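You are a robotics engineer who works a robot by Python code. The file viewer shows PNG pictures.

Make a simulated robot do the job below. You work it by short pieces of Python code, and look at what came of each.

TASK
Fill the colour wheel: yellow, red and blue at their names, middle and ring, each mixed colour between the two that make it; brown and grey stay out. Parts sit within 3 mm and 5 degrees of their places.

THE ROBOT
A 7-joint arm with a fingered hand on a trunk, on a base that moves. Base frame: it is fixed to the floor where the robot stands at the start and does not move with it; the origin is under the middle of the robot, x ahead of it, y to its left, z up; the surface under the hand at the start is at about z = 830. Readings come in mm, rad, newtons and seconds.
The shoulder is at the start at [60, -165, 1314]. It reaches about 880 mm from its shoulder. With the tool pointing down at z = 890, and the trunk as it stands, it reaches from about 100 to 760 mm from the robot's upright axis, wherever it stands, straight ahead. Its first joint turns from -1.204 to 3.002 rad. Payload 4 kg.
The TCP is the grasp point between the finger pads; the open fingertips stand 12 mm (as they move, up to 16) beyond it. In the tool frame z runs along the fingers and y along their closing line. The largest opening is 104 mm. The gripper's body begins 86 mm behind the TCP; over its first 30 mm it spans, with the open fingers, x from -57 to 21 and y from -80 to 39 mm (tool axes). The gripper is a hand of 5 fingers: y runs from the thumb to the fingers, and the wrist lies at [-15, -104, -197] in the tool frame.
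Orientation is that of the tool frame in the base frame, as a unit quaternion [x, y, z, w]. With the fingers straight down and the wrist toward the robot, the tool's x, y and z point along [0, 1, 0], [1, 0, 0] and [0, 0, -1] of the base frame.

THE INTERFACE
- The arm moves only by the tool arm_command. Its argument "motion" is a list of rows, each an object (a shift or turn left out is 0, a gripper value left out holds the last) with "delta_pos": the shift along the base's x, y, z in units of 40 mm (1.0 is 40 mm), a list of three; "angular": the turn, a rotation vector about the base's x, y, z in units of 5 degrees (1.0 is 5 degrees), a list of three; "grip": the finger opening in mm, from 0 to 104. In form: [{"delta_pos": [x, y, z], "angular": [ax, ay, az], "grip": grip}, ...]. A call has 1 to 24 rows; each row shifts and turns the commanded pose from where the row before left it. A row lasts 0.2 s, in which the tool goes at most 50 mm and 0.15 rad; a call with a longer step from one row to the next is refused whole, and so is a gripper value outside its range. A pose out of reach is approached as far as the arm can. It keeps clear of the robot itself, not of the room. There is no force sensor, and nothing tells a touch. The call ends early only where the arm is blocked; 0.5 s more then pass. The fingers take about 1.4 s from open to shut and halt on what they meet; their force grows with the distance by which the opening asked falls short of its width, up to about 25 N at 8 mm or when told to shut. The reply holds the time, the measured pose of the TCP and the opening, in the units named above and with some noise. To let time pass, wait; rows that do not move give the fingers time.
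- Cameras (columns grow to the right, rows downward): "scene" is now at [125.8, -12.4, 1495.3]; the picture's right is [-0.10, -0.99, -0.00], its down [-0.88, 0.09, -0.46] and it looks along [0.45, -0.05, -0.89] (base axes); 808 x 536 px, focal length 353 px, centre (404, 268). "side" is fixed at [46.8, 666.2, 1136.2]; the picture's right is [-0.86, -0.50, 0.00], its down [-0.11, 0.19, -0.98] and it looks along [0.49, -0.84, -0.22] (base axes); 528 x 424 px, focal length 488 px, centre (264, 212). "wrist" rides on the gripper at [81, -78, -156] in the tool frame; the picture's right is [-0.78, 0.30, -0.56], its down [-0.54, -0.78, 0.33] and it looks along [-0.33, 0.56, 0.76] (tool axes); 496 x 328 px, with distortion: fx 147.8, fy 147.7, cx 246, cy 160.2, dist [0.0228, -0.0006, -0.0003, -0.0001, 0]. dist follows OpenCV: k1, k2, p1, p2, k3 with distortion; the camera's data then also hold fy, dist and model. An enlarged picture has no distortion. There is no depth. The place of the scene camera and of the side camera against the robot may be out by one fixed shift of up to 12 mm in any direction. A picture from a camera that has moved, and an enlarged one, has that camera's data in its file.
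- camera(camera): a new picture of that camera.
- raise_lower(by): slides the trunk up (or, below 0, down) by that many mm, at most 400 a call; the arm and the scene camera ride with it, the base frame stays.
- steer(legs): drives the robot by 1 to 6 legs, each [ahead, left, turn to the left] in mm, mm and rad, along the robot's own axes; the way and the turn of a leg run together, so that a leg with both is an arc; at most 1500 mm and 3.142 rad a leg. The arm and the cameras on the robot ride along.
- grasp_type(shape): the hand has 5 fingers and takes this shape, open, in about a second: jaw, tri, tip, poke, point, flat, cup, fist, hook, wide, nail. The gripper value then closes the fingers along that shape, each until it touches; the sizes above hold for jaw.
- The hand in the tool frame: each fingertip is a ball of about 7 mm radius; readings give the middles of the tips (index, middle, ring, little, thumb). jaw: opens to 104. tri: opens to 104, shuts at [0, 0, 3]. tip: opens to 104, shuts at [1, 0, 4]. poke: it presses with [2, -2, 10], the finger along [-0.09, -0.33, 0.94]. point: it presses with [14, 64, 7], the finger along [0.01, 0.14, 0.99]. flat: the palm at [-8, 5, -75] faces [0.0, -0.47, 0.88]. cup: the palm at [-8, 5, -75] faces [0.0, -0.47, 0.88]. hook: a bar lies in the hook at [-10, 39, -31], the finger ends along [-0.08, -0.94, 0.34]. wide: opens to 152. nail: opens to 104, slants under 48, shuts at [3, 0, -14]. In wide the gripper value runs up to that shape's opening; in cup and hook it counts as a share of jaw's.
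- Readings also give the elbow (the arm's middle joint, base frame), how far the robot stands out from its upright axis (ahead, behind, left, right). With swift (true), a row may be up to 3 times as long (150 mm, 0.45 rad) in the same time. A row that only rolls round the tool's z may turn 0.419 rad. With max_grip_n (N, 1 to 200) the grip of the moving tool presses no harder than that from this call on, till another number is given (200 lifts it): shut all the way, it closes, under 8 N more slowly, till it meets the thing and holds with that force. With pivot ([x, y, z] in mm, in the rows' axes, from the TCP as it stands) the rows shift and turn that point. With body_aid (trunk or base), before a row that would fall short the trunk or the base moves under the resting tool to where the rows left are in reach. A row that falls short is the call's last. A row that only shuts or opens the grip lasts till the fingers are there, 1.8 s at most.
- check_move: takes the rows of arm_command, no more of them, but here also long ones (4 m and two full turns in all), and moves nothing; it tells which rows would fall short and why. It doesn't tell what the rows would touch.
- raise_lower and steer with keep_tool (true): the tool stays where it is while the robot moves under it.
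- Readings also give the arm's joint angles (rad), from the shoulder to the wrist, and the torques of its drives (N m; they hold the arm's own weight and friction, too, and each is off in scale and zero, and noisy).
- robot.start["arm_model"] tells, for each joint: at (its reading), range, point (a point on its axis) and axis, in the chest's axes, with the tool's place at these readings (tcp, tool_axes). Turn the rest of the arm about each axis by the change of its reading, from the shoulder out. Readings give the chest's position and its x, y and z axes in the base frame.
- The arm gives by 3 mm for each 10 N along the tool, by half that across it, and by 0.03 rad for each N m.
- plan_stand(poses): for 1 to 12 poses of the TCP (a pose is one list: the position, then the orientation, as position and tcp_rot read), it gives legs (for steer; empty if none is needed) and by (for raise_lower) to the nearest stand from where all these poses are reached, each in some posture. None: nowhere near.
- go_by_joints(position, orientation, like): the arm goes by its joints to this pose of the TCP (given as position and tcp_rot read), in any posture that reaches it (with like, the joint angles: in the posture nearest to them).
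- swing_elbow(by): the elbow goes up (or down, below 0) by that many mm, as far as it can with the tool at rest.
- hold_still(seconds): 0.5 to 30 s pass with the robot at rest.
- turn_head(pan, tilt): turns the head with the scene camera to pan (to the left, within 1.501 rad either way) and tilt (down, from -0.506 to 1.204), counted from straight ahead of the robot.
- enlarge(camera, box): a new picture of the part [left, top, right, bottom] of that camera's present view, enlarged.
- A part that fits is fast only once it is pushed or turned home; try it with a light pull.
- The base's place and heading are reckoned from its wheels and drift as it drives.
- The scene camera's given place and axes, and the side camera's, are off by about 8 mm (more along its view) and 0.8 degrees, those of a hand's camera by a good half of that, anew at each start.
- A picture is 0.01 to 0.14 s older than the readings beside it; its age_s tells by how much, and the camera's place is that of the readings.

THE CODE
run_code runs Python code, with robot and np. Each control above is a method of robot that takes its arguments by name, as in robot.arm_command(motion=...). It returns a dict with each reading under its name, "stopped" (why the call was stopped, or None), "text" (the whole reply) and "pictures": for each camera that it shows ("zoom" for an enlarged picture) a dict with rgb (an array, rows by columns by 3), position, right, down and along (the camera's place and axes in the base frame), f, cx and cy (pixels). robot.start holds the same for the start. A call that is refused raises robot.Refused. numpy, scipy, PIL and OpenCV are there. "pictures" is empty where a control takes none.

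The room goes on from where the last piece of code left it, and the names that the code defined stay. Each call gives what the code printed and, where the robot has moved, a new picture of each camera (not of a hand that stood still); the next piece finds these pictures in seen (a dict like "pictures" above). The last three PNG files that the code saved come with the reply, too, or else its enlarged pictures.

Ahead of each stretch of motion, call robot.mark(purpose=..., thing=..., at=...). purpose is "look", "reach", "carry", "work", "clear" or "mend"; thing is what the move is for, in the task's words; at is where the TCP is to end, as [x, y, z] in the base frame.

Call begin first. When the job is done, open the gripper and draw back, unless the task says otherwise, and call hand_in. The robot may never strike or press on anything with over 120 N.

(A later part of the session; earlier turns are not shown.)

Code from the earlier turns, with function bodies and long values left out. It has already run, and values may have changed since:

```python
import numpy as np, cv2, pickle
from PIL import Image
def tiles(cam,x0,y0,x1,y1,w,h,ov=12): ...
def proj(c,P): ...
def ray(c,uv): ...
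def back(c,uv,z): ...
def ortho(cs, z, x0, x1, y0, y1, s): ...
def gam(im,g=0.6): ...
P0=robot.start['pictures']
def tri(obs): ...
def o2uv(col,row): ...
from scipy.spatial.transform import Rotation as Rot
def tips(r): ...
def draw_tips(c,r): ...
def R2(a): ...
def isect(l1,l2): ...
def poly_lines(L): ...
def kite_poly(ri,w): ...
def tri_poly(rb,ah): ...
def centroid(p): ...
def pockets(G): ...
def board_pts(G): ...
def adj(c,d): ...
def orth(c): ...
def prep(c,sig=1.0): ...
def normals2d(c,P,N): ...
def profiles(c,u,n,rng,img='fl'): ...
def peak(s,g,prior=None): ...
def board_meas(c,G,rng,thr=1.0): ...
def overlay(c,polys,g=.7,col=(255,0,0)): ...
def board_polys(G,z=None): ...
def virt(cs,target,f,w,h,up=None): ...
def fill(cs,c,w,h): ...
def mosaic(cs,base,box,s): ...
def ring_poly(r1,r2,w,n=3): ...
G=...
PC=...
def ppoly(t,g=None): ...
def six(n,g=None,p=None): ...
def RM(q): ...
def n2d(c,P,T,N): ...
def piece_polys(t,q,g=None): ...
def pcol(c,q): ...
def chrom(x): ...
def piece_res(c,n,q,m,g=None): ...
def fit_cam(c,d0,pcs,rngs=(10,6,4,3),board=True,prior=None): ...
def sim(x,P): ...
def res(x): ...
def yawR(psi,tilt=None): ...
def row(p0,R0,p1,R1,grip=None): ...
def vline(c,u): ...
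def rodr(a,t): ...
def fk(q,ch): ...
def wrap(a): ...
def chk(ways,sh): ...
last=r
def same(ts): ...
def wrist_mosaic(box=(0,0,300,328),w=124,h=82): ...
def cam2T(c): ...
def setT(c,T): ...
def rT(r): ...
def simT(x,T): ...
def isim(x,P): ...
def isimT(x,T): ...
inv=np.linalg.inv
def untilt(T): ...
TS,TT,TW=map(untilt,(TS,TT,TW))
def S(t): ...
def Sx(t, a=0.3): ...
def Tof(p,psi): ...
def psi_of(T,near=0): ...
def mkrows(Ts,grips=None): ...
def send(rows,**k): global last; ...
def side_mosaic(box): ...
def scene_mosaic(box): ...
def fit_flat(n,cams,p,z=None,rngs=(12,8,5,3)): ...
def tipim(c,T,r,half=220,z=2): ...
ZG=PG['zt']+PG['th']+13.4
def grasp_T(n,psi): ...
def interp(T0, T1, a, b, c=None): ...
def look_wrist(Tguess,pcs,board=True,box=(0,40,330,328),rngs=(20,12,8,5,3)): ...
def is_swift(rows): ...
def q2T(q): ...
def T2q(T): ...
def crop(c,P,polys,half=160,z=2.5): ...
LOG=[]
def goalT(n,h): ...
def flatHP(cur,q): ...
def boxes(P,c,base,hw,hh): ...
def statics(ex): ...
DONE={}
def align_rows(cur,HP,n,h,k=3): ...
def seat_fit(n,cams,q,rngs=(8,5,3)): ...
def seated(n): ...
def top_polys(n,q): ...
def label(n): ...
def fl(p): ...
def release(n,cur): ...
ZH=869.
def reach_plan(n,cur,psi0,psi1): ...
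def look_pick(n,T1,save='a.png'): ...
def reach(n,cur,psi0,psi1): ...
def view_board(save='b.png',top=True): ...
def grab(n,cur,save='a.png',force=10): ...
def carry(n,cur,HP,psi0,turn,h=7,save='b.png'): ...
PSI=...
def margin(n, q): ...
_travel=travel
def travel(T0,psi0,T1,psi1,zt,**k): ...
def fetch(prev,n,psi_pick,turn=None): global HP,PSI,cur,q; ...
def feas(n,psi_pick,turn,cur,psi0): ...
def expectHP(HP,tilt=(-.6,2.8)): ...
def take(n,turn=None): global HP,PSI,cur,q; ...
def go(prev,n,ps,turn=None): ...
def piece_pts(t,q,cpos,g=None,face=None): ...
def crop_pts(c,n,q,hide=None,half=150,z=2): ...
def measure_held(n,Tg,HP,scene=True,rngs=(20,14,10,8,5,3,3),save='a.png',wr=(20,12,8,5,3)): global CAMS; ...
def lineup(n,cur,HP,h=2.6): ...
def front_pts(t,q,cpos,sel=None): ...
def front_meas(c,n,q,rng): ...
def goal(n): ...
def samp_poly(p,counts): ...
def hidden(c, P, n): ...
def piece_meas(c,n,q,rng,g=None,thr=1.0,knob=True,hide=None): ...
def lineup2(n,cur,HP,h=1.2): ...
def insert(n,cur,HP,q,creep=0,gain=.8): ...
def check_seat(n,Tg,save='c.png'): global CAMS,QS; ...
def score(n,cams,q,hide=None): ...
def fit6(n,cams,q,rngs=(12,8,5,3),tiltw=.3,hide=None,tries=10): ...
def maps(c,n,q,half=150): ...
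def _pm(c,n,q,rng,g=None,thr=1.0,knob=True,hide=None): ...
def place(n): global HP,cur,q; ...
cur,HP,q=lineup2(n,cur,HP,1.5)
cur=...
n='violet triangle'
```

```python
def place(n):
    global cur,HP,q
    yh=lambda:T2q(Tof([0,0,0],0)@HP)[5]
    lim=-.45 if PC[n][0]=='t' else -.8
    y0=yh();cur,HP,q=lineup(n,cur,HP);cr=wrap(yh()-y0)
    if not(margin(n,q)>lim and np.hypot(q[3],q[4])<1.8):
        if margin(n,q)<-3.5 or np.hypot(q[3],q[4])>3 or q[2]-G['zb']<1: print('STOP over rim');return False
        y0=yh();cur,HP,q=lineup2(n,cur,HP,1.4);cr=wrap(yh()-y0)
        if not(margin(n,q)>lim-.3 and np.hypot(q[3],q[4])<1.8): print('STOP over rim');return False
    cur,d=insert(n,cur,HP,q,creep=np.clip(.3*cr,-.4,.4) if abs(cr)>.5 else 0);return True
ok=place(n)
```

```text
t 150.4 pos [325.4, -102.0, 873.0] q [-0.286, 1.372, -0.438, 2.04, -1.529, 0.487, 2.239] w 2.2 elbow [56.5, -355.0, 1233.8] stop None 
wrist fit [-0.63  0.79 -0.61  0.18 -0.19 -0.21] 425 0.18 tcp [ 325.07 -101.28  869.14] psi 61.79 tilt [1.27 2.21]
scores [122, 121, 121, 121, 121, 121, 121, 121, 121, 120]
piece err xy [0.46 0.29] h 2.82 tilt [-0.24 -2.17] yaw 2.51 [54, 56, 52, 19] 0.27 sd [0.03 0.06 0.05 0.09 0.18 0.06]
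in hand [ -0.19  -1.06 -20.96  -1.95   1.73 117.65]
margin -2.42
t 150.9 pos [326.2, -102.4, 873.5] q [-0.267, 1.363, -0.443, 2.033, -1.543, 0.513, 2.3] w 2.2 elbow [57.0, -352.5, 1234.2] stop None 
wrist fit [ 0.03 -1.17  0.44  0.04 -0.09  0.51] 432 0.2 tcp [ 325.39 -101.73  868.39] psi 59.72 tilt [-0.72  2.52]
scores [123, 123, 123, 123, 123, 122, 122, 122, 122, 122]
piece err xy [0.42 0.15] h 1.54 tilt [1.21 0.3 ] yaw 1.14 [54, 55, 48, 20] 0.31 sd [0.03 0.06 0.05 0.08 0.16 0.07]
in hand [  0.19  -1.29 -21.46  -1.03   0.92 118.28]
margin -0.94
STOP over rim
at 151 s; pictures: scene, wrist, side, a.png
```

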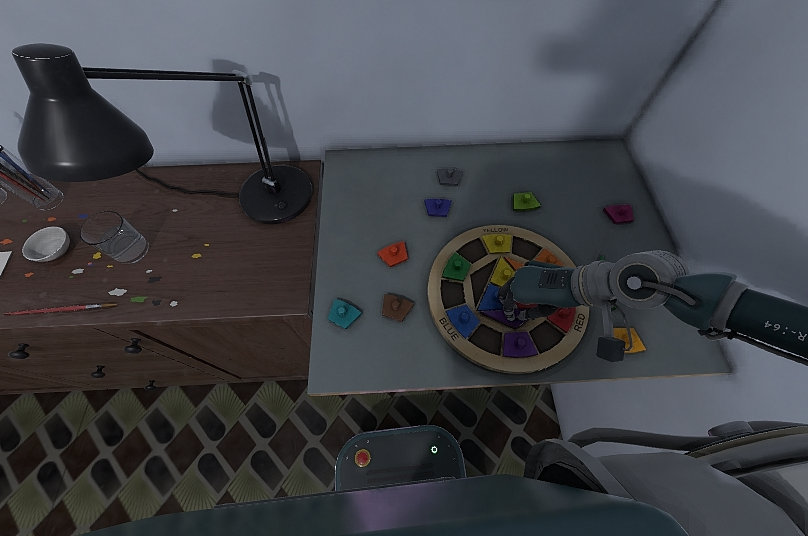

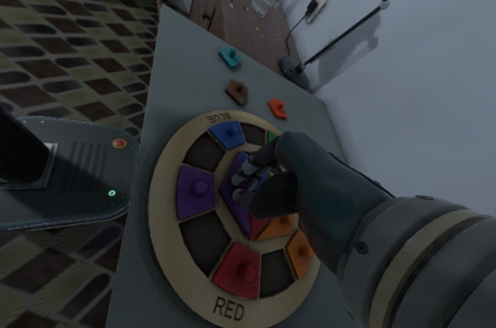

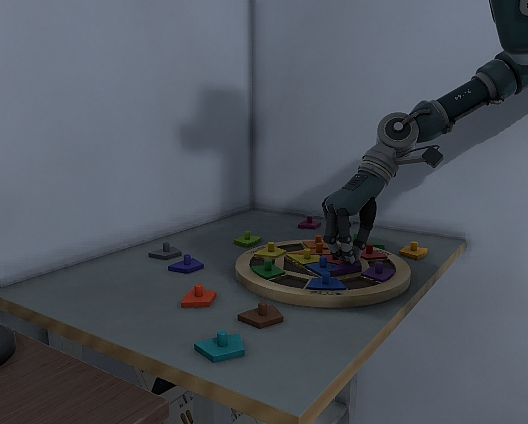

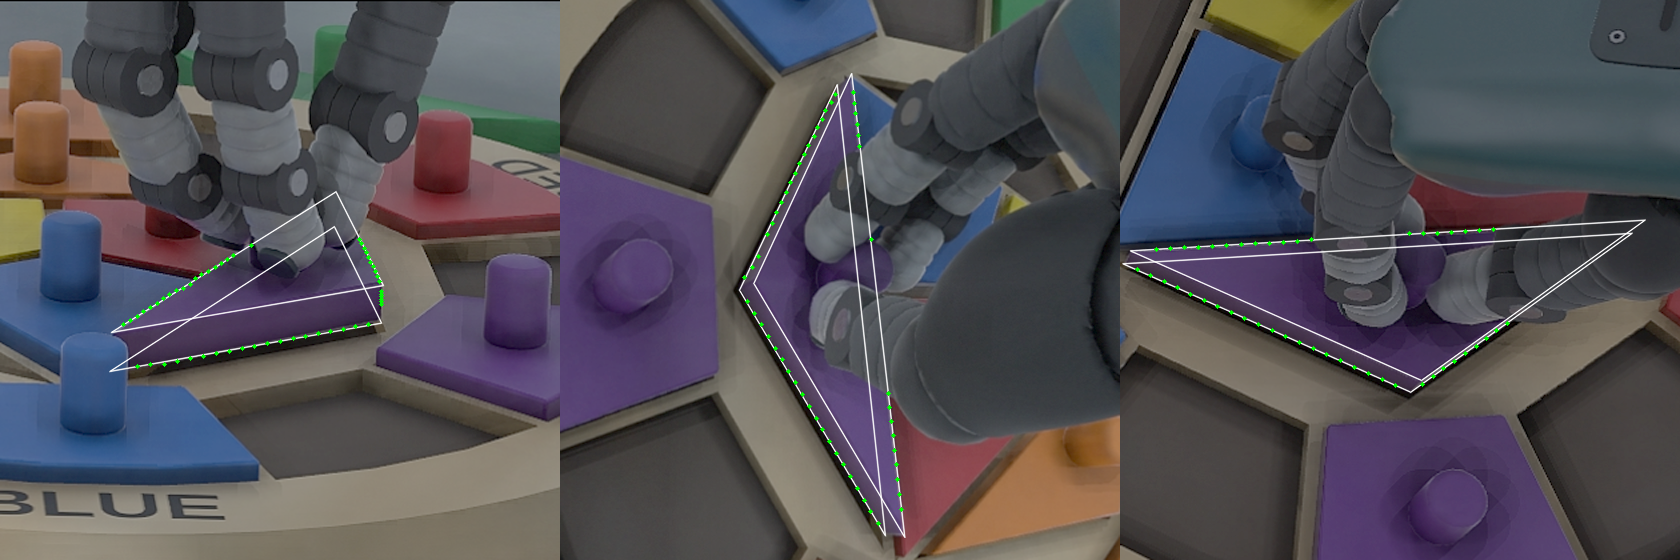

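```python
cur,_=insert(n,cur,HP,q,creep=.25,gain=.8)
```

```text
t 152.6 pos [325.5, -101.8, 866.4] q [-0.26, 1.347, -0.464, 2.044, -1.667, 0.497, 2.414] w 2.6 elbow [55.9, -350.9, 1224.5] stop None 
wrist fit [-0.02  1.55 -0.06 -0.25  0.02 -0.19] 446 0.24 tcp [ 324.97 -100.88  861.64] psi 58.16 tilt [-0.4   1.07]
scores [47, 47, 47, 47, 47, 46, 45, 45, 45, 45]
tcp off [ 0.02  0.49 -0.21] seat [ 0.08 -0.09 -0.15  0.6  -0.94  0.05] [28, 16, 19] 0.16
at 153 s; pictures: scene, wrist, side, c.png
```

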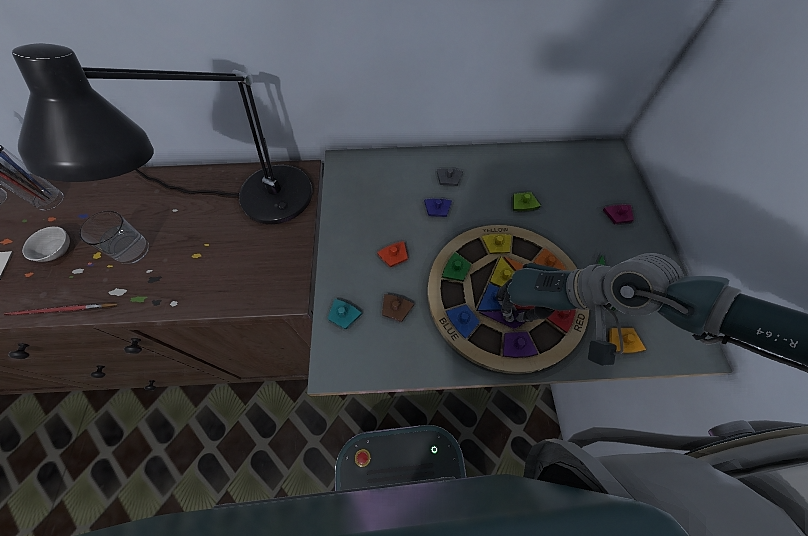

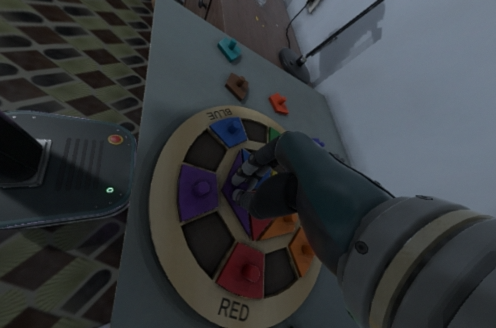

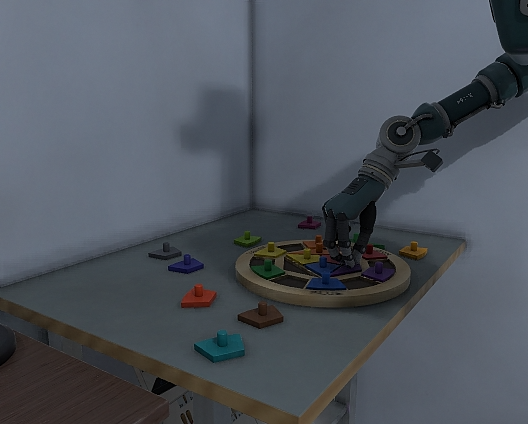

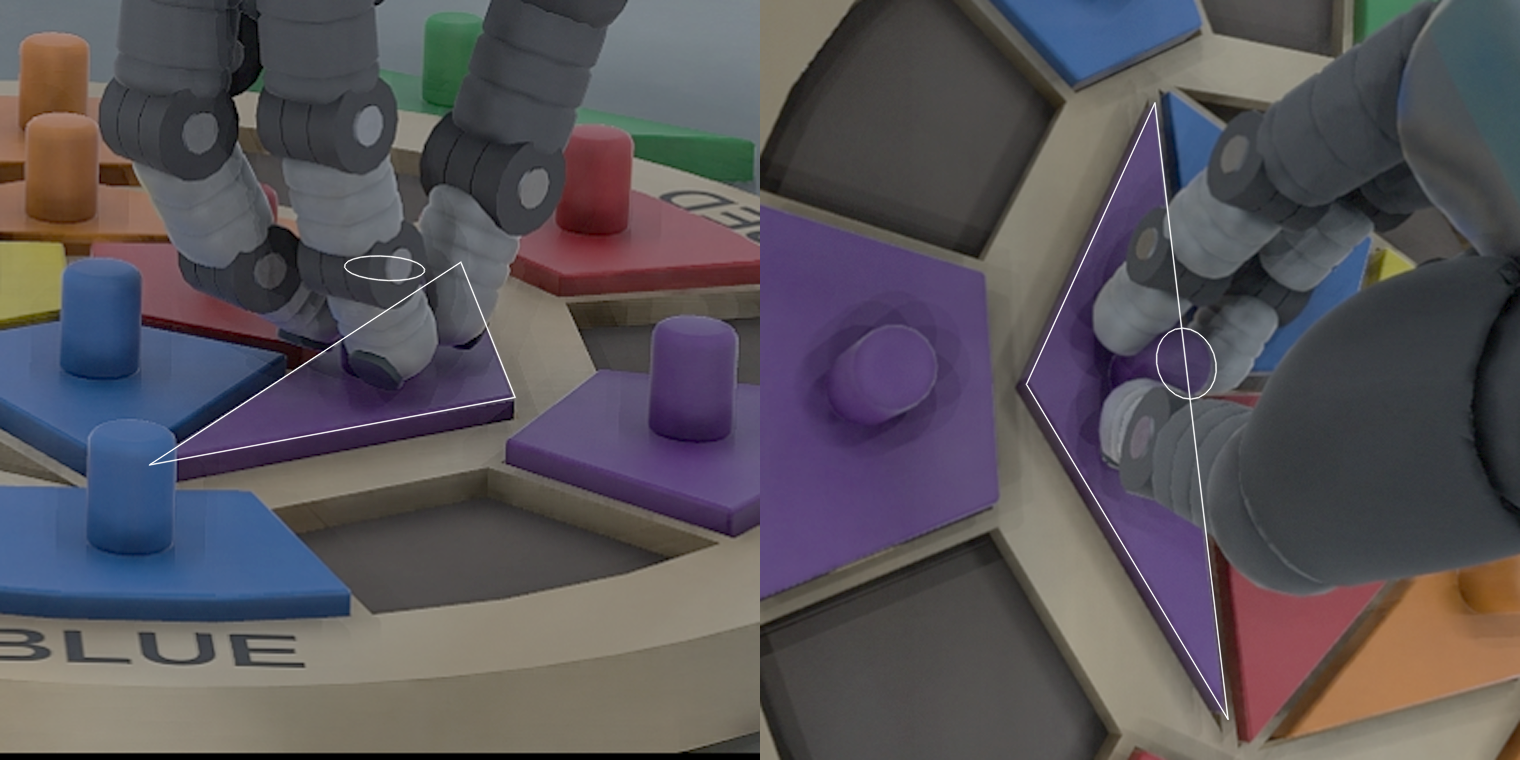

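```python
def release(n,cur):
    robot.mark(purpose='clear',thing=label(n),at=fl(cur[:3,3]))
    send([dict(grip=26)]);DONE[n]=seated(n)
def reach_plan(n,cur,psi0,psi1):
    T1=grasp_T(n,psi1);T1[2,3]=ZH
    Ts=travel(cur,psi0,T1,psi1,903,Tl=4,Td=5,t1=2,t2=1)
    return mkrows(Ts,[26 if i<5 else 35 for i in range(len(Ts))]),T1
n='green triangle'
for ps in(0,15,30,45): print(ps,feas(n,ps,-25,cur,58))
```

```text
0 row 5, 6, 7, 8 (row 5: joint 5, 7 at its end (1 is at the shoulder); short by 122.0 mm and 0.227 rad; another posture of the arm reaches the last pose; with body_aid the robot looks for a place from which the rows are in reach)
15 row 5, 6, 7, 8 (row 5: joint 1, 2 at its end (1 is at the shoulder); short by 21.0 mm and 0.035 rad; another posture of the arm reaches the last pose; with body_aid the robot looks for a place from which the rows are in reach)
30 row 6, 7, 8 (row 6: joint 1, 2 at its end (1 is at the shoulder); short by 50.0 mm and 0.0 rad; another posture of the arm reaches the last pose; with body_aid the robot looks for a place from which the rows are in reach)
45 None
at 153 s; pictures: scene, wrist, side
```

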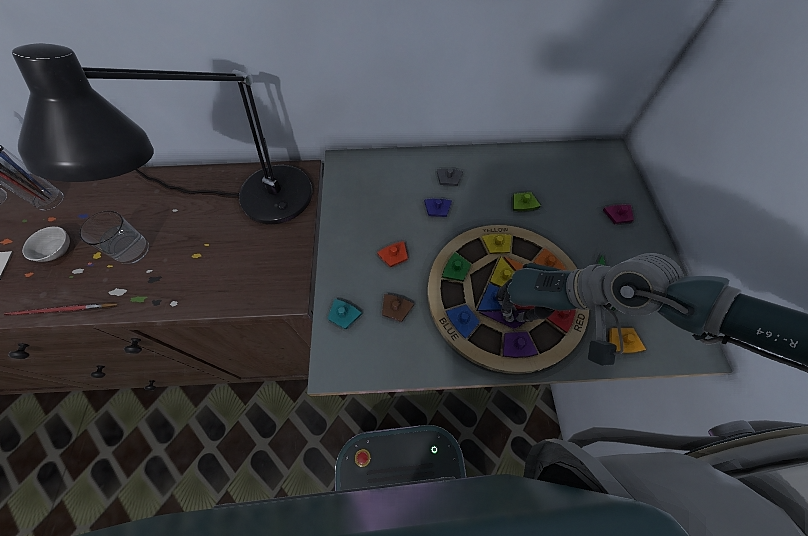

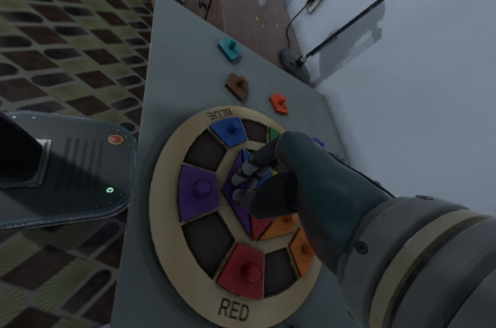

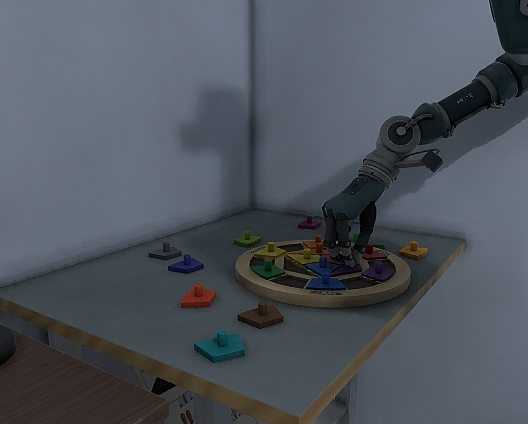

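```python
def oracle(seq,cur,psi0,test=None,m=5):
    Ts=[cur];T=cur;ps=psi0
    def sub(L): return [L[i] for i in np.unique(np.linspace(0,len(L)-1,m+1).round().astype(int))[1:]]
    for k,a,tn in seq:
        T1=grasp_T(k,a);Ts+=sub(_travel(T,ps,T1,a,903,Tl=4,Td=5,t1=2,t2=1));T=T1
        T2=Tof(np.r_[goal(k)[:2],862],a+tn);Ts+=sub(_travel(T,a,T2,a+tn,912));T=T2;ps=a+tn
    if test:
        p=T[:3,3];w=np.array([450,100,903]);Ts+=[Tof(w,ps),Tof(w,(ps-30)/2),Tof(w,-30)]
    r=robot.check_move(motion=mkrows(Ts)).get('would fall short');return r and r[:110]
for a in(-25,-35,-50,-65):
    print(a,oracle([('yellow-orange',a,153)],cur,58,m=10),'| usual posture after:',oracle([('yellow-orange',a,153)],cur,58,True,m=10))
for a in(45,55,62):
    print(a,oracle([('green triangle',a,-25)],cur,58,m=10),'| usual posture after:',oracle([('green triangle',a,-25)],cur,58,True,m=10))
for a in(-25,-40,-60):
    print(a,oracle([('green triangle',a,-25)],cur,58,m=10),'| usual posture after:',oracle([('green triangle',a,-25)],cur,58,True,m=10))
```

```text
-25 None | usual posture after: row 23 (row 23: joint 5, 7 at its end (1 is at the shoulder); short by 2.0 mm and 1.03 rad; another posture of
-35 None | usual posture after: row 23 (row 23: joint 5, 7 at its end (1 is at the shoulder); short by 3.0 mm and 1.03 rad; another posture of
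-50 row 8, 9, 10, 11, 12 (row 8: joint 5, 7 at its end (1 is at the shoulder); short by 13.0 mm and 0.122 rad; ano | usual posture after: row 8, 9, 10, 11, 12, 23 (row 8: joint 5, 7 at its end (1 is at the shoulder); short by 13.0 mm and 0.122 rad;
-65 row 7, 8, 9, 10, 11, 12, 13 (row 7: joint 5, 7 at its end (1 is at the shoulder); short by 13.0 mm and 0.157 r | usual posture after: row 7, 8, 9, 10, 11, 12, 13, 23 (row 7: joint 5, 7 at its end (1 is at the shoulder); short by 13.0 mm and 0.1
45 None | usual posture after: row 21, 22, 23 (row 21: joint 5, 7 at its end (1 is at the shoulder); short by 76.0 mm and 0.017 rad; another 
55 None | usual posture after: row 22, 23 (row 22: joint 5, 7 at its end (1 is at the shoulder); short by 1.0 mm and 0.524 rad; another postu
62 None | usual posture after: row 22, 23 (row 22: joint 5, 7 at its end (1 is at the shoulder); short by 2.0 mm and 0.454 rad; another postu
-25 row 13, 14, 15, 16, 17, 18, 19, 20 (row 13: joint 5, 7 at its end (1 is at the shoulder); short by 26.0 mm and | usual posture after: row 13, 14, 15, 16, 17, 18, 19, 20, 21, 22, 23 (row 13: joint 5, 7 at its end (1 is at the shoulder); short by
-40 row 8, 9, 10, 11, 12, 13, 14, 15, 16, 17, 18, 19, 20 (row 8: joint 5, 7 at its end (1 is at the shoulder); sho | usual posture after: row 8, 9, 10, 11, 12, 13, 14, 15, 16, 17, 18, 19, 20, 21, 22, 23 (row 8: joint 5, 7 at its end (1 is at the sh
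-60 row 7, 8, 9, 10, 11, 12, 13, 14, 15, 16, 17, 18, 19, 20 (row 7: joint 5, 7 at its end (1 is at the shoulder);  | usual posture after: row 7, 8, 9, 10, 11, 12, 13, 14, 15, 16, 17, 18, 19, 20, 21, 22, 23 (row 7: joint 5, 7 at its end (1 is at the
at 153 s; pictures: scene, wrist, side
```

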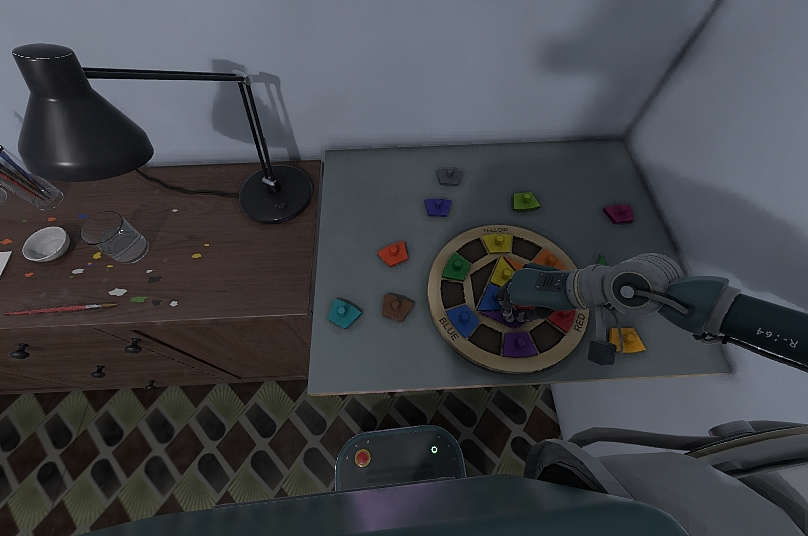

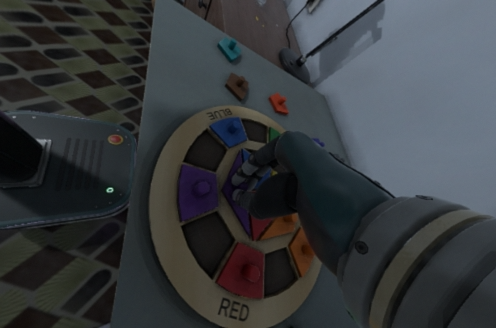

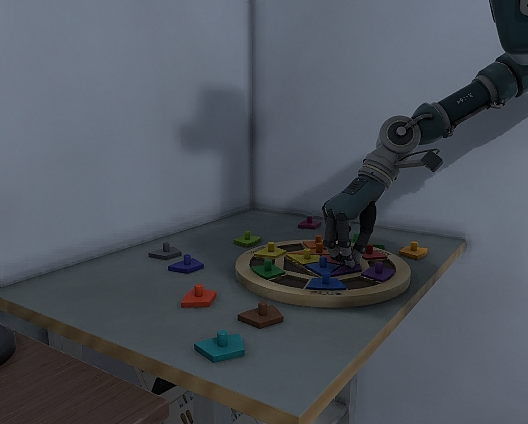

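```python
CH=np.array(last['chest position'])
def ik(T,q0,it=200):
    q=np.array(q0,float)
    for _ in range(it):
        p,R,pts,axs=fk(q,CH);e=np.r_[(T[:3,3]-p)/300,Rot.from_matrix(T[:3,:3]@R.T).as_rotvec()]
        J=np.vstack([np.cross(axs,p-pts).T/300,axs.T]);Ji=J.T@inv(J@J.T+1e-4*np.eye(6))
        dq=Ji@e+(np.eye(7)-Ji@J)@(q0-q)*.1*(_<it-20);q+=dq*min(1,.3/abs(dq).max())
    return q,np.linalg.norm(e)
def wallgap(P): return P[...,1]-(-463-.066*P[...,0])
HPTS=np.array([[9,22,4,7],[-9,22,4,7],[0,-22,3,7],[0,45,-40,12],[-40,20,-50,14],[0,20,-95,25],[81,-78,-156,28],[-15,-104,-197,55]],float)
def pathinfo(qa,qb):
    zmin=9e9;wg=9e9;dev=0;pa,pb=fk(qa,CH)[0],fk(qb,CH)[0];zs=[]
    for t in np.linspace(0,1,41):
        p,R,pts,_=fk(qa+(qb-qa)*t,CH);H=HPTS[:,:3]@R.T+p
        zs.append((H[:,2]-HPTS[:,3]).min());wg=min(wg,(wallgap(H)-HPTS[:,3]).min(),wallgap(pts[3])-75)
        u=(pb-pa)/np.linalg.norm(pb-pa);s=np.clip((p-pa)@u,0,np.linalg.norm(pb-pa));dev=max(dev,np.linalg.norm(p-pa-u*s))
    return round(min(zs)),round(wg),round(dev),np.round(zs[::5])
qn=np.array(last['joint angles']);Tu=rT(last);Tu[2,3]=915;qa,e=ik(Tu,qn);print(qa,e)
for ps in(25,10,-10,-25):
  for seed in([-.2,.8,0,1.8,.7,-.9,.2],[0,1.05,-.3,1.8,.8,-.6,.3],[.2,1.2,-.7,1.8,.5,-.5,.8]):
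    T=grasp_T('green triangle',ps);T[2,3]=915;qb,e=ik(T,np.array(seed));print(ps,qb,round(e,4),fk(qb,CH)[2][3],pathinfo(qa,qb))
```

```text
[-0.27  1.52 -0.44  2.14 -1.56  0.44  2.46] 1.9125665511713595e-15
25 [-0.42  0.85  0.48  1.73  1.33 -1.1  -0.71] 0.0 [ -14.3  -286.71 1108.83] (903, 29, 207, array([ 904.,  941.,  981., 1007., 1005.,  979.,  942.,  911.,  904.]))
25 [ 0.32  1.66 -1.07  1.73  2.35 -0.28 -1.05] 0.0 [  63.46 -364.91 1331.55] (899, 27, 84, array([904., 917., 928., 931., 926., 916., 906., 899., 904.]))
25 [ 0.55  1.66 -1.28  1.73  2.28 -0.3  -1.  ] 0.0 [  58.59 -365.17 1326.24] (900, 27, 87, array([904., 917., 928., 933., 928., 918., 908., 900., 904.]))
10 [-0.52  0.86  0.48  1.83  1.15 -0.97 -0.33] 0.0 [ -31.52 -289.29 1119.28] (904, 29, 199, array([ 904.,  938.,  974.,  999., 1002.,  982.,  950.,  920.,  904.]))
10 [-0.15  1.74 -0.71  1.83  1.07 -0.06  0.5 ] 0.0 [  80.84 -361.84 1357.86] (904, 28, 47, array([904., 910., 916., 919., 920., 917., 913., 908., 904.]))
10 [-0.25  1.77 -0.64  1.83  0.7  -0.04  0.89] 0.0 [  87.66 -360.53 1363.51] (904, 28, 33, array([904., 908., 911., 913., 914., 912., 910., 907., 904.]))
-10 [-0.52  0.8   0.46  1.94  0.79 -0.99  0.18] 0.0 [ -39.28 -276.24 1106.18] (904, 29, 207, array([ 904.,  938.,  976., 1005., 1013.,  999.,  967.,  932.,  904.]))
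-10 [-0.62  0.94  0.42  1.94  0.81 -0.87  0.32] 0.0 [ -38.38 -305.13 1146.68] (904, 29, 184, array([904., 933., 964., 987., 994., 982., 957., 927., 904.]))
-10 [ 0.22  1.69 -1.01  1.94  0.38 -0.39  1.41] 0.0 [  64.07 -364.34 1340.19] (904, 28, 69, array([904., 913., 921., 927., 928., 926., 921., 913., 904.]))
-25 [-0.44  0.71  0.43  2.    0.53 -1.13  0.46] 0.0 [ -33.18 -252.62 1078.04] (904, 29, 226, array([ 904.,  941.,  985., 1020., 1032., 1018.,  983.,  941.,  904.]))
-25 [-0.54  0.86  0.37  2.    0.56 -1.04  0.63] 0.0 [ -35.3  -287.58 1118.75] (904, 29, 203, array([ 904.,  936.,  972., 1000., 1011., 1000.,  971.,  936.,  904.]))
-25 [ 0.17  1.66 -0.94  2.    0.35 -0.63  1.64] 0.0 [  68.24 -364.88 1330.08] (904, 28, 91, array([904., 917., 929., 936., 939., 936., 928., 916., 904.]))
at 153 s; pictures: none, as the robot has not moved
```

```python
n='green triangle';ps=8
Tu=rT(last);Tu[2,3]=935;qa,e=ik(Tu,qn)
T=grasp_T(n,ps);T[:3,3]+=[-1,2,0];T[2,3]=935
best=None
for a in np.linspace(0,1,11):
    seed=np.array([-.52,.86,.48,1.83,1.15,-.97,-.33])*(1-a)+a*np.array([-.5,1.35,0,1.83,1.1,-.45,0])
    qb,e=ik(T,seed);info=pathinfo(qa,qb)
    if info[2]<165 and best is None: best=qb;print(qb,e,fk(qb,CH)[2][3],info)
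assert best is not None
release('violet triangle',cur)
Tl=cur.copy();Tl[2,3]=930
robot.mark(purpose='clear',thing='violet triangle',at=fl(Tl[:3,3]))
send(mkrows([interp(cur,Tl,0,S(i/4)) for i in range(5)],[26,26,26,30,35]))
robot.mark(purpose='reach',thing=n,at=fl(np.r_[T[:2,3],ZG]))
last=robot.go_by_joints(position=fl(T[:3,3]),orientation=list(map(float,Rot.from_matrix(T[:3,:3]).as_quat())),like=list(map(float,best)));print(last['text'])
```

```text
[-0.78  1.11  0.51  1.88  1.23 -0.74 -0.11] 1.753586680356215e-15 [ -29.77 -333.69 1201.05] (924, 28, 162, array([924., 948., 972., 988., 990., 977., 955., 935., 924.]))
t 154.1 pos [325.5, -101.6, 866.0] q [-0.26, 1.347, -0.466, 2.042, -1.669, 0.499, 2.414] w 26.3 elbow [55.9, -350.9, 1224.5] stop None 
t 155.3 pos [325.9, -100.6, 935.0] q [-0.298, 1.618, -0.412, 2.194, -1.524, 0.386, 2.494] w 32.8 elbow [81.0, -362.8, 1316.2] stop None 
time: 159.4
position: [384.2, -301.9, 935.4]
tcp_rot: [0.657, 0.754, -0.001, -0.001]
gripper_width: 32.9
shape: tri
fingertips: [[8.2, 25.2, 4.1], [-8.6, 23.9, 3.5], [-24.5, -6.9, -54.4], [-36.0, -8.5, -62.0], [-0.9, -25.7, 2.7]]
joint angles: [-0.778, 1.091, 0.527, 1.897, 1.206, -0.761, -0.101]
joint torques: [2.93, 11.19, 7.08, 3.55, 0.11, 0.68, 0.13]
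elbow: [-32.4, -329.8, 1198.1]
trunk travel left (down, up): [-809.0, 101.0]
robot x, y, heading: [-3.5, 144.1, 0.001]
stands out: [448.0, 240.0, 240.0, 545.0]
chest position: [0.6, 137.1, 1313.6]
chest axes: [[1.0, 0.0, -0.0005], [0.0, 1.0, 0.004], [0.0005, -0.004, 1.0]]
head pan, tilt: [-0.105, 1.094]
at 159 s; pictures: scene, wrist, side
```

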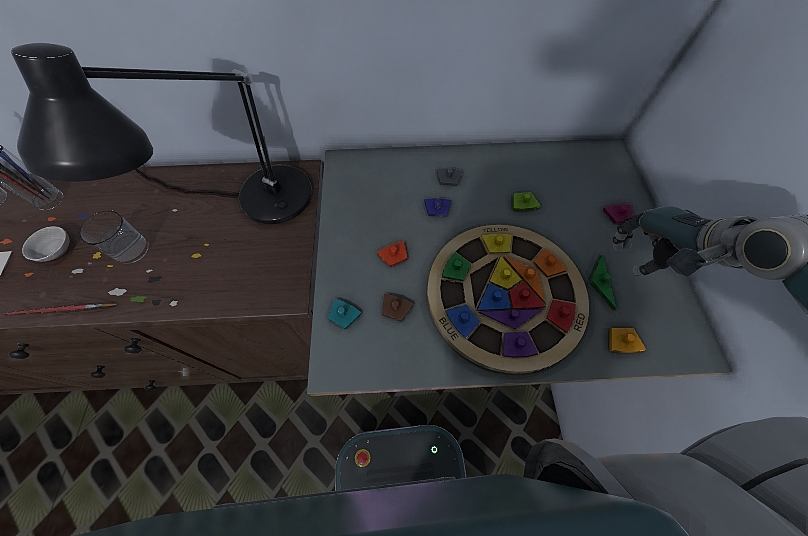

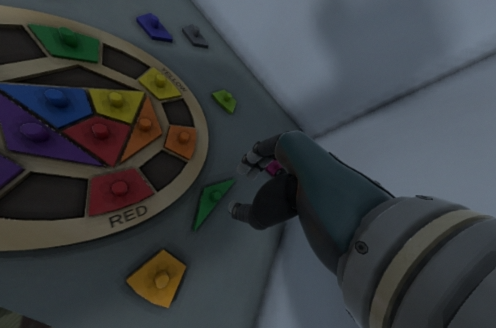

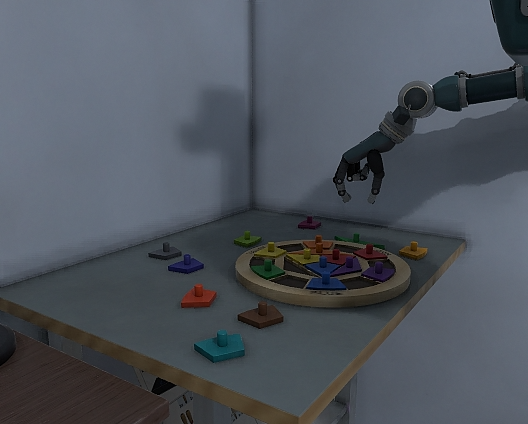

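```python
Tg=rT(last);Tg[:3,3]+=[1,-2,-5];PSI=8
cur,ok=look_pick(n,Tg);print(ok)
def grab(n,cur,save='a.png',force=10):
    psi=psi_of(cur);T1=grasp_T(n,psi);k=3 if cur[2,3]-T1[2,3]<35 else 6
    Ts=[interp(cur,T1,S(i/(k-1)),S(i/k)) for i in range(k+1)]
    rows=mkrows(Ts,[35]*(k-1)+[30,26])+[dict(grip=0)]
    send(rows,max_grip_n=force);print(np.array(last['fingertips'])[[0,1,4]].tolist())
    cw,cur=look_wrist(T1,{k:v for k,v in statics(n).items() if k not in DONE},rngs=(12,8,5,3));LOG.append((cur.copy(),last))
    q0=six(n);cams=[side_mosaic(boxes(q0[:3]+[0,0,10],TS,P0['side'],58 if PC[n][0]=='t' else 44,35)),cw]
    q,nn,e,sd=fit6(n,cams,q0,(16,12,8,5,3));print('gripped',q-q0,nn,e,'tcp off',cur[:3,3]-T1[:3,3]);HP=inv(cur)@q2T(q)
    print('in hand',T2q(Tof([0,0,0],0)@HP))
    Image.fromarray(np.hstack([crop(c,q[:3]+[0,0,10],piece_polys(PC[n][0],q),200,1.5) for c in cams])).save(save)
    ok=np.sum(nn)>30 and e<.6 and 1<last['gripper_width']<14 and np.hypot(q[3],q[4])<6
    return cur,HP,ok
if ok: ok=take(n)
```

```text
wrist fit [ 0.06 -0.12 -0.18 -0.04 -0.16 -0.12] 407 0.22 tcp [ 385.55 -304.33  930.51] psi 7.74 tilt [-0.01 -0.06]
green triangle moved by [ 0.59 -0.3   0.  ] [60, 74] 0.26 tcp off [ 0.35 -0.43  0.11]
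True
t 162.4 pos [386.5, -301.9, 852.2] q [-0.595, 1.061, 0.208, 1.728, 1.159, -0.597, -0.164] w 7.6 elbow [-15.9, -320.4, 1167.8] stop None 
[[9.2, 10.8, 4.2], [-8.7, 9.9, 3.3], [0.1, -9.1, 2.7]]
wrist fit [ 1.07 -0.34  0.14 -0.03  0.17 -0.03] 250 0.19 tcp [ 386.89 -304.83  848.22] psi 7.71 tilt [-0.17 -0.03]
scores [68, 67, 67, 67, 66, 66, 66, 66, 66, 66]
gripped [ 2.24  0.25  0.79  1.11  0.26 -0.89] [42, 39, 20] 0.23 tcp off [ 0.55 -0.49 -0.08]
in hand [  2.24   0.21 -20.92   1.14  -0.07  73.25]
t 165.9 pos [405.3, -59.2, 880.1] q [-0.244, 0.499, -0.232, 2.208, -0.047, -1.283, 0.771] w 7.2 elbow [5.6, -181.1, 1019.4] stop None 
wrist fit [-1.51 -1.57  1.1   0.23 -0.1   0.45] 494 0.23 tcp [406.78 -58.76 876.01] psi -15.94 tilt [2.96 0.03]
scores [107, 106, 106, 106, 106, 105, 105, 105, 105, 105]
piece err xy [-0.28 -0.64] h 8.04 tilt [0.99 1.8 ] yaw 2.33 [64, 39, 31, 20] 0.23 sd [0.04 0.04 0.07 0.19 0.09 0.04]
in hand [  1.44  -0.58 -22.69  -0.39   4.84  75.11]
at 166 s; pictures: scene, wrist, side, a.png, b.png
```

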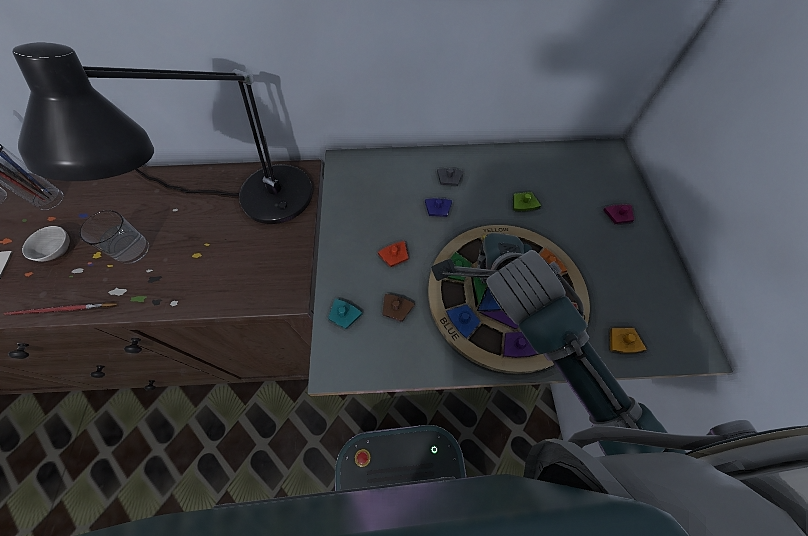

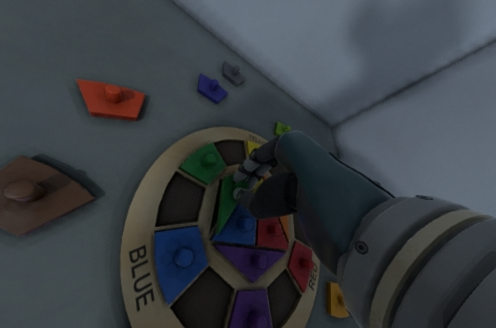

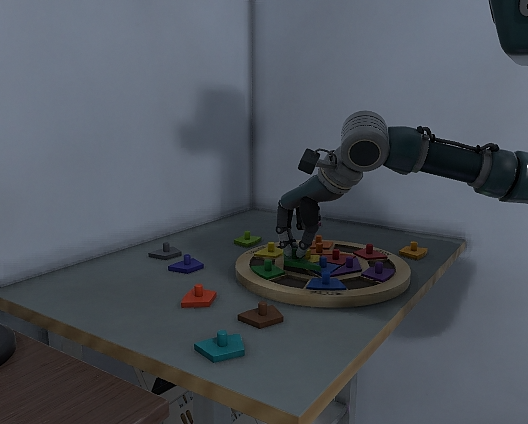

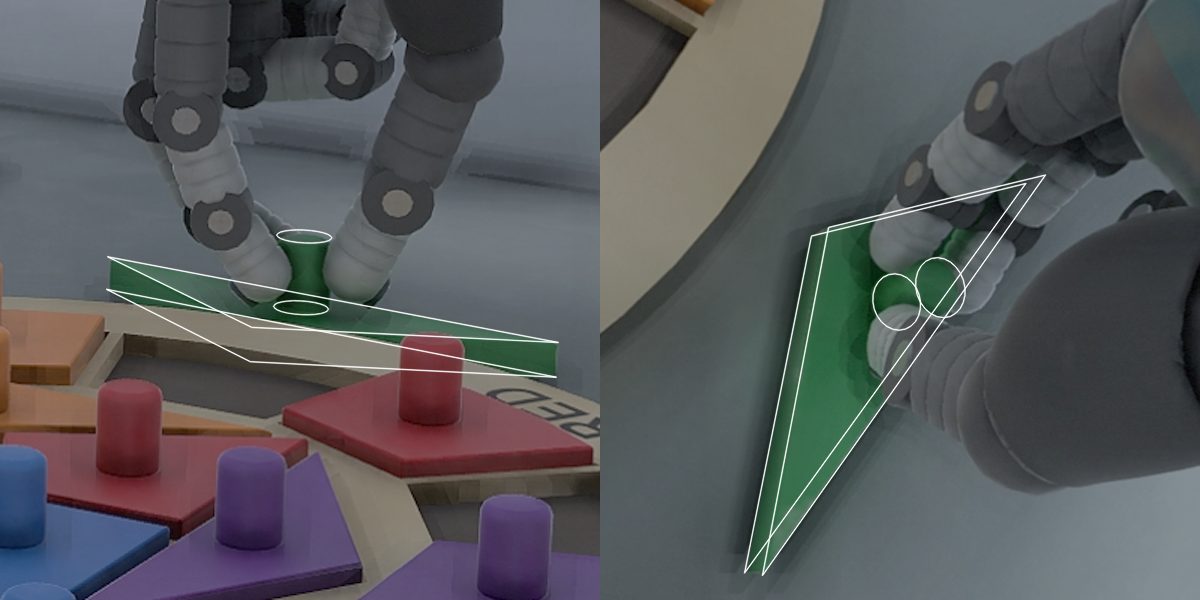

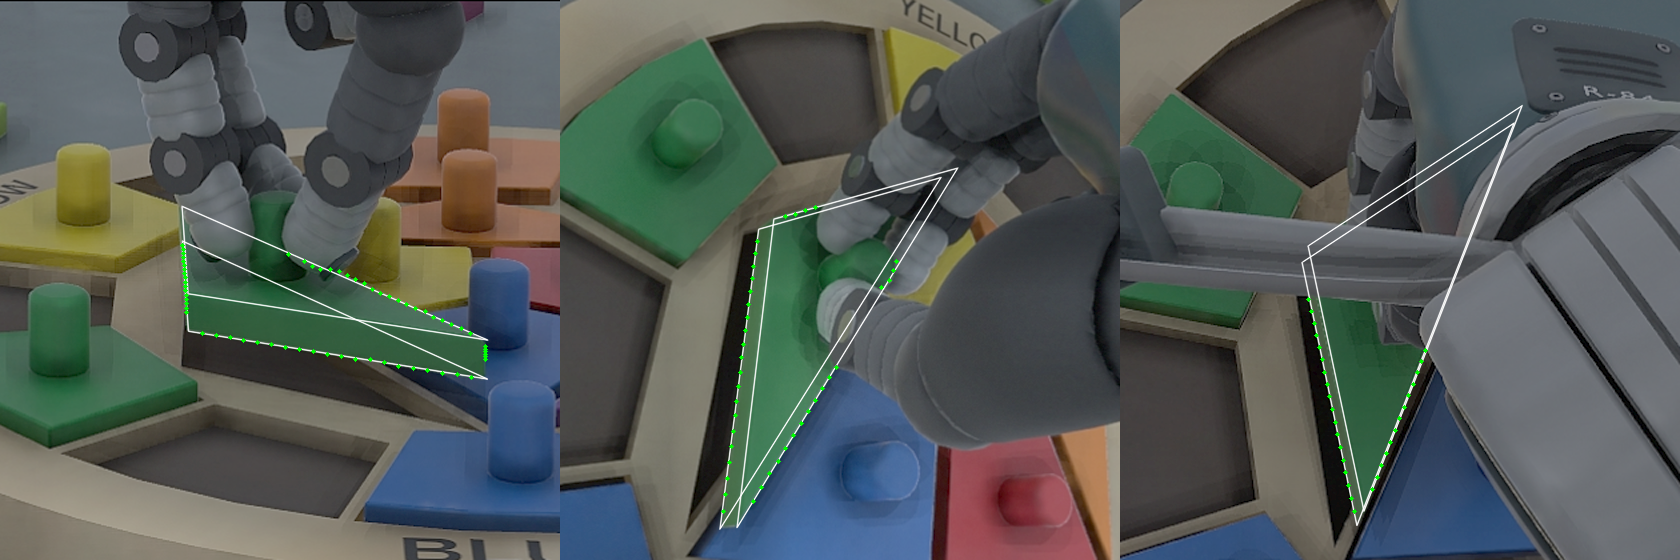

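```python
ok=place(n)
```

```text
t 166.8 pos [405.1, -57.8, 874.4] q [-0.265, 0.463, -0.25, 2.196, -0.15, -1.258, 0.812] w 5.3 elbow [-1.1, -166.5, 1011.9] stop None 
wrist fit [-0.57  0.41 -1.01 -0.2  -0.18 -0.05] 475 0.21 tcp [406.22 -57.78 869.99] psi -18.27 tilt [ 4.89 -1.35]
scores [82, 79, 64, 63, 63, 63, 63, 63, 63, 62]
piece err xy [-0.34  0.82] h 2.66 tilt [ 0.9  -1.05] yaw 5.45 [61, 39, 20, 20] 0.43 sd [0.06 0.05 0.07 0.19 0.09 0.07]
in hand [  0.94   0.37 -22.13   0.94   4.35  80.55]
margin -4.88
STOP over rim
at 167 s; pictures: scene, wrist, side, a.png
```

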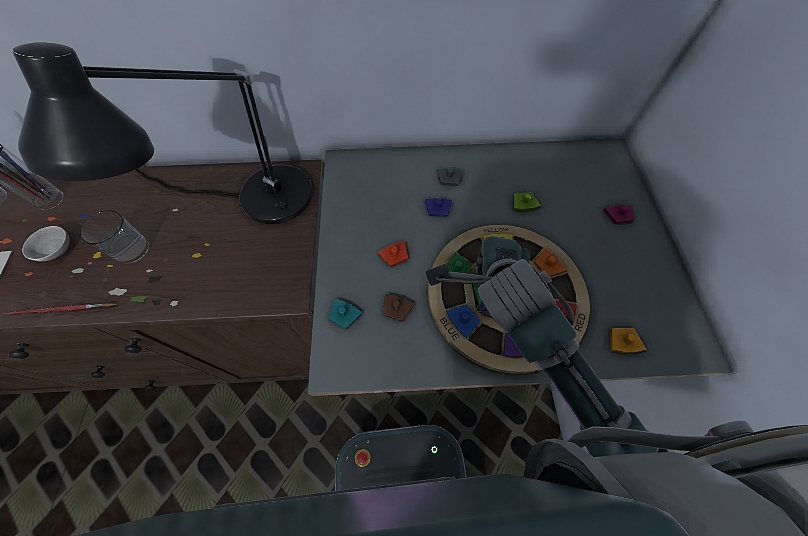

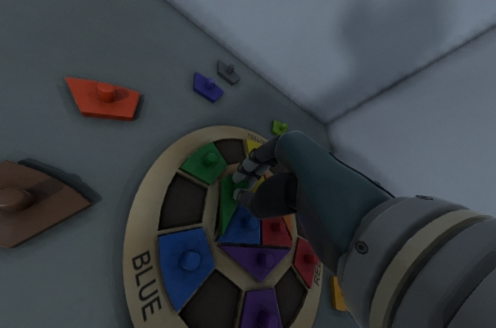

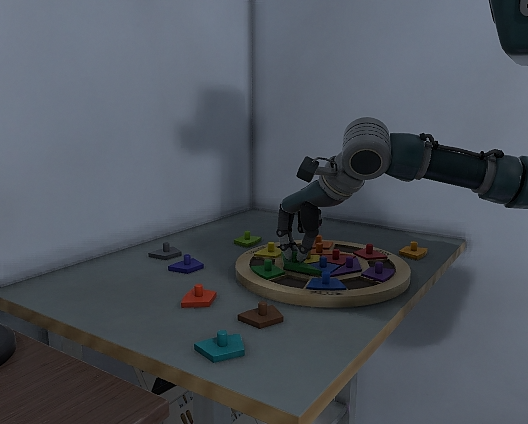

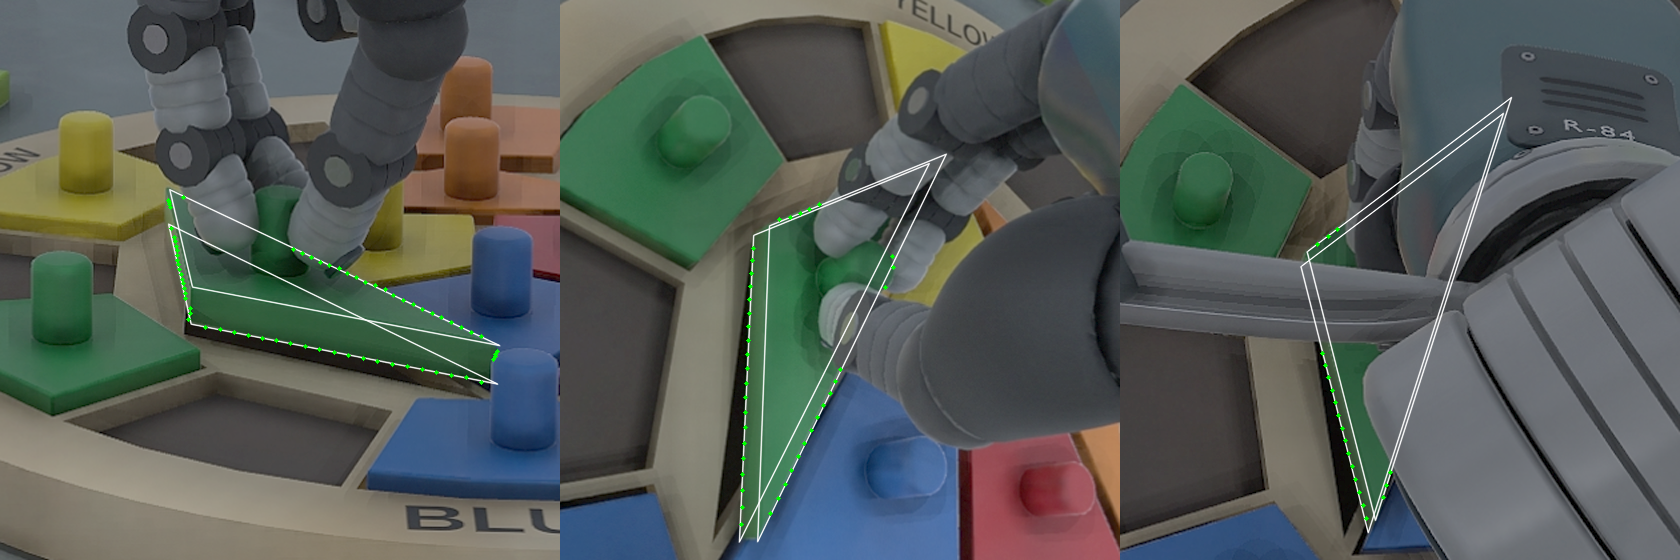

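```python
print(last['fingertips'])
q,nn,e,sd=fit6(n,CAMS,q,(14,10,8,5,3,3));print(q-T2q(goalT(n,0)),nn,e,sd,piece_polys('t',q)[0][:,2]-G['zb'])
HP=inv(cur)@q2T(q);print(T2q(Tof([0,0,0],0)@HP))
Image.fromarray(np.hstack([crop_pts(c,n,q,None,210,1.9) for c in CAMS[:2]])).save('b.png')
```

```text
[[9.2, 9.6, 4.0], [-8.6, 10.4, 2.4], [-24.2, -4.7, -65.3], [-36.4, -5.4, -70.4], [-0.7, -9.1, 3.6]]
scores [81, 81, 80, 80, 63, 63, 63, 63, 62, 62]
[-0.36  0.83  2.69  0.83 -1.09  5.46] [63, 40, 20, 20] 0.43 [0.05 0.05 0.07 0.19 0.09 0.07] [1.82 3.05 3.2 ]
[  0.92   0.37 -22.1    0.87   4.3   80.56]
at 167 s; pictures: b.png
```

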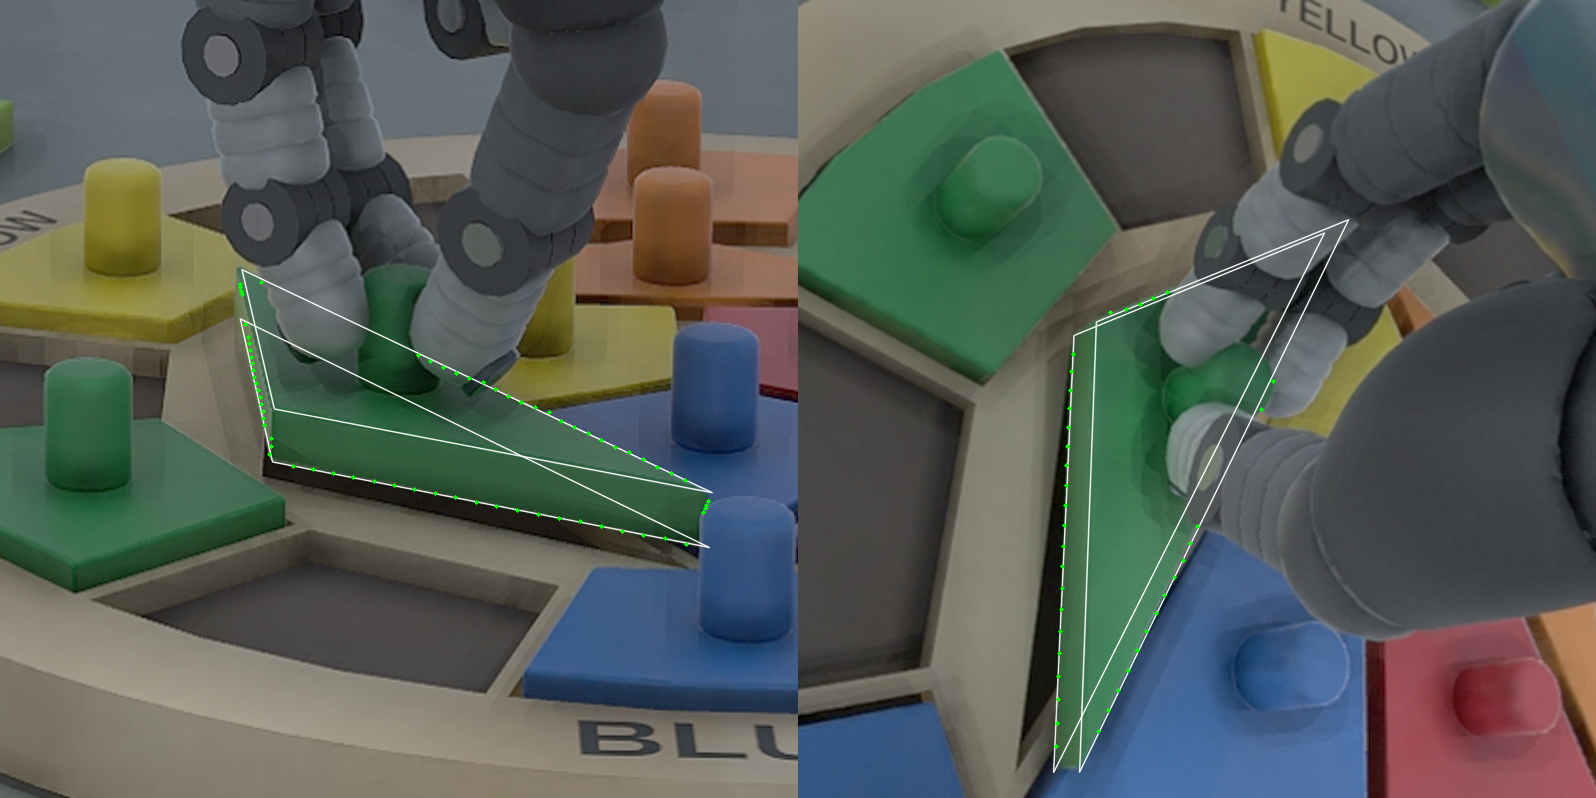

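```python
cur,HP,q=measure_held(n,cur,HP,wr=(5,3),rngs=(8,5,3,3))
y0=T2q(Tof([0,0,0],0)@HP)[5]
T1=goalT(n,1.8)@inv(HP);send(mkrows([cur,interp(cur,T1,.4,.1),interp(cur,T1,.9,.5),T1]))
cur,HP,q=measure_held(n,T1,HP,wr=(8,5,3),rngs=(12,8,5,3,3));print('margin',round(margin(n,q),2),last['fingertips'])
cr=wrap(T2q(Tof([0,0,0],0)@HP)[5]-y0)
if margin(n,q)>-.9 and np.hypot(q[3],q[4])<1.6 and abs(cr)<1.2: cur,_=insert(n,cur,HP,q,creep=.3*cr,gain=.7)
```

```text
wrist fit [ 0.01 -0.01  0.01  0.    0.    0.  ] 473 0.2 tcp [406.22 -57.79 869.99] psi -18.27 tilt [ 4.89 -1.34]
scores [79, 79, 79, 79, 64, 63, 63, 63, 63, 63]
piece err xy [-0.36  0.77] h 2.56 tilt [ 1.08 -0.96] yaw 5.34 [66, 39, 20, 20] 0.41 sd [0.05 0.06 0.06 0.16 0.09 0.07]
in hand [  0.92   0.31 -22.23   1.07   4.5   80.43]
t 167.9 pos [406.0, -57.7, 873.5] q [-0.236, 0.394, -0.267, 2.178, -0.241, -1.347, 0.848] w 5.6 elbow [3.6, -147.5, 1001.6] stop None 
wrist fit [ 1.25  1.05 -0.73  0.01 -0.09 -0.37] 488 0.24 tcp [407.84 -57.14 868.6 ] psi -23.87 tilt [ 3.77 -2.79]
scores [77, 76, 75, 75, 75, 74, 65, 64, 55, 49]
piece err xy [1.02 0.61] h 0.82 tilt [ 0.5 -0.3] yaw 2.09 [67, 38, 0, 20] 0.32 sd [0.05 0.07 0.08 0.21 0.09 0.05]
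in hand [  1.14   0.27 -22.57   1.6    4.51  82.86]
margin -2.63 [[9.2, 9.6, 4.0], [-8.6, 10.4, 2.4], [-24.2, -4.7, -65.3], [-36.4, -5.4, -70.4], [-1.9, -8.7, 2.5]]
at 168 s; pictures: scene, wrist, side, a.png
```

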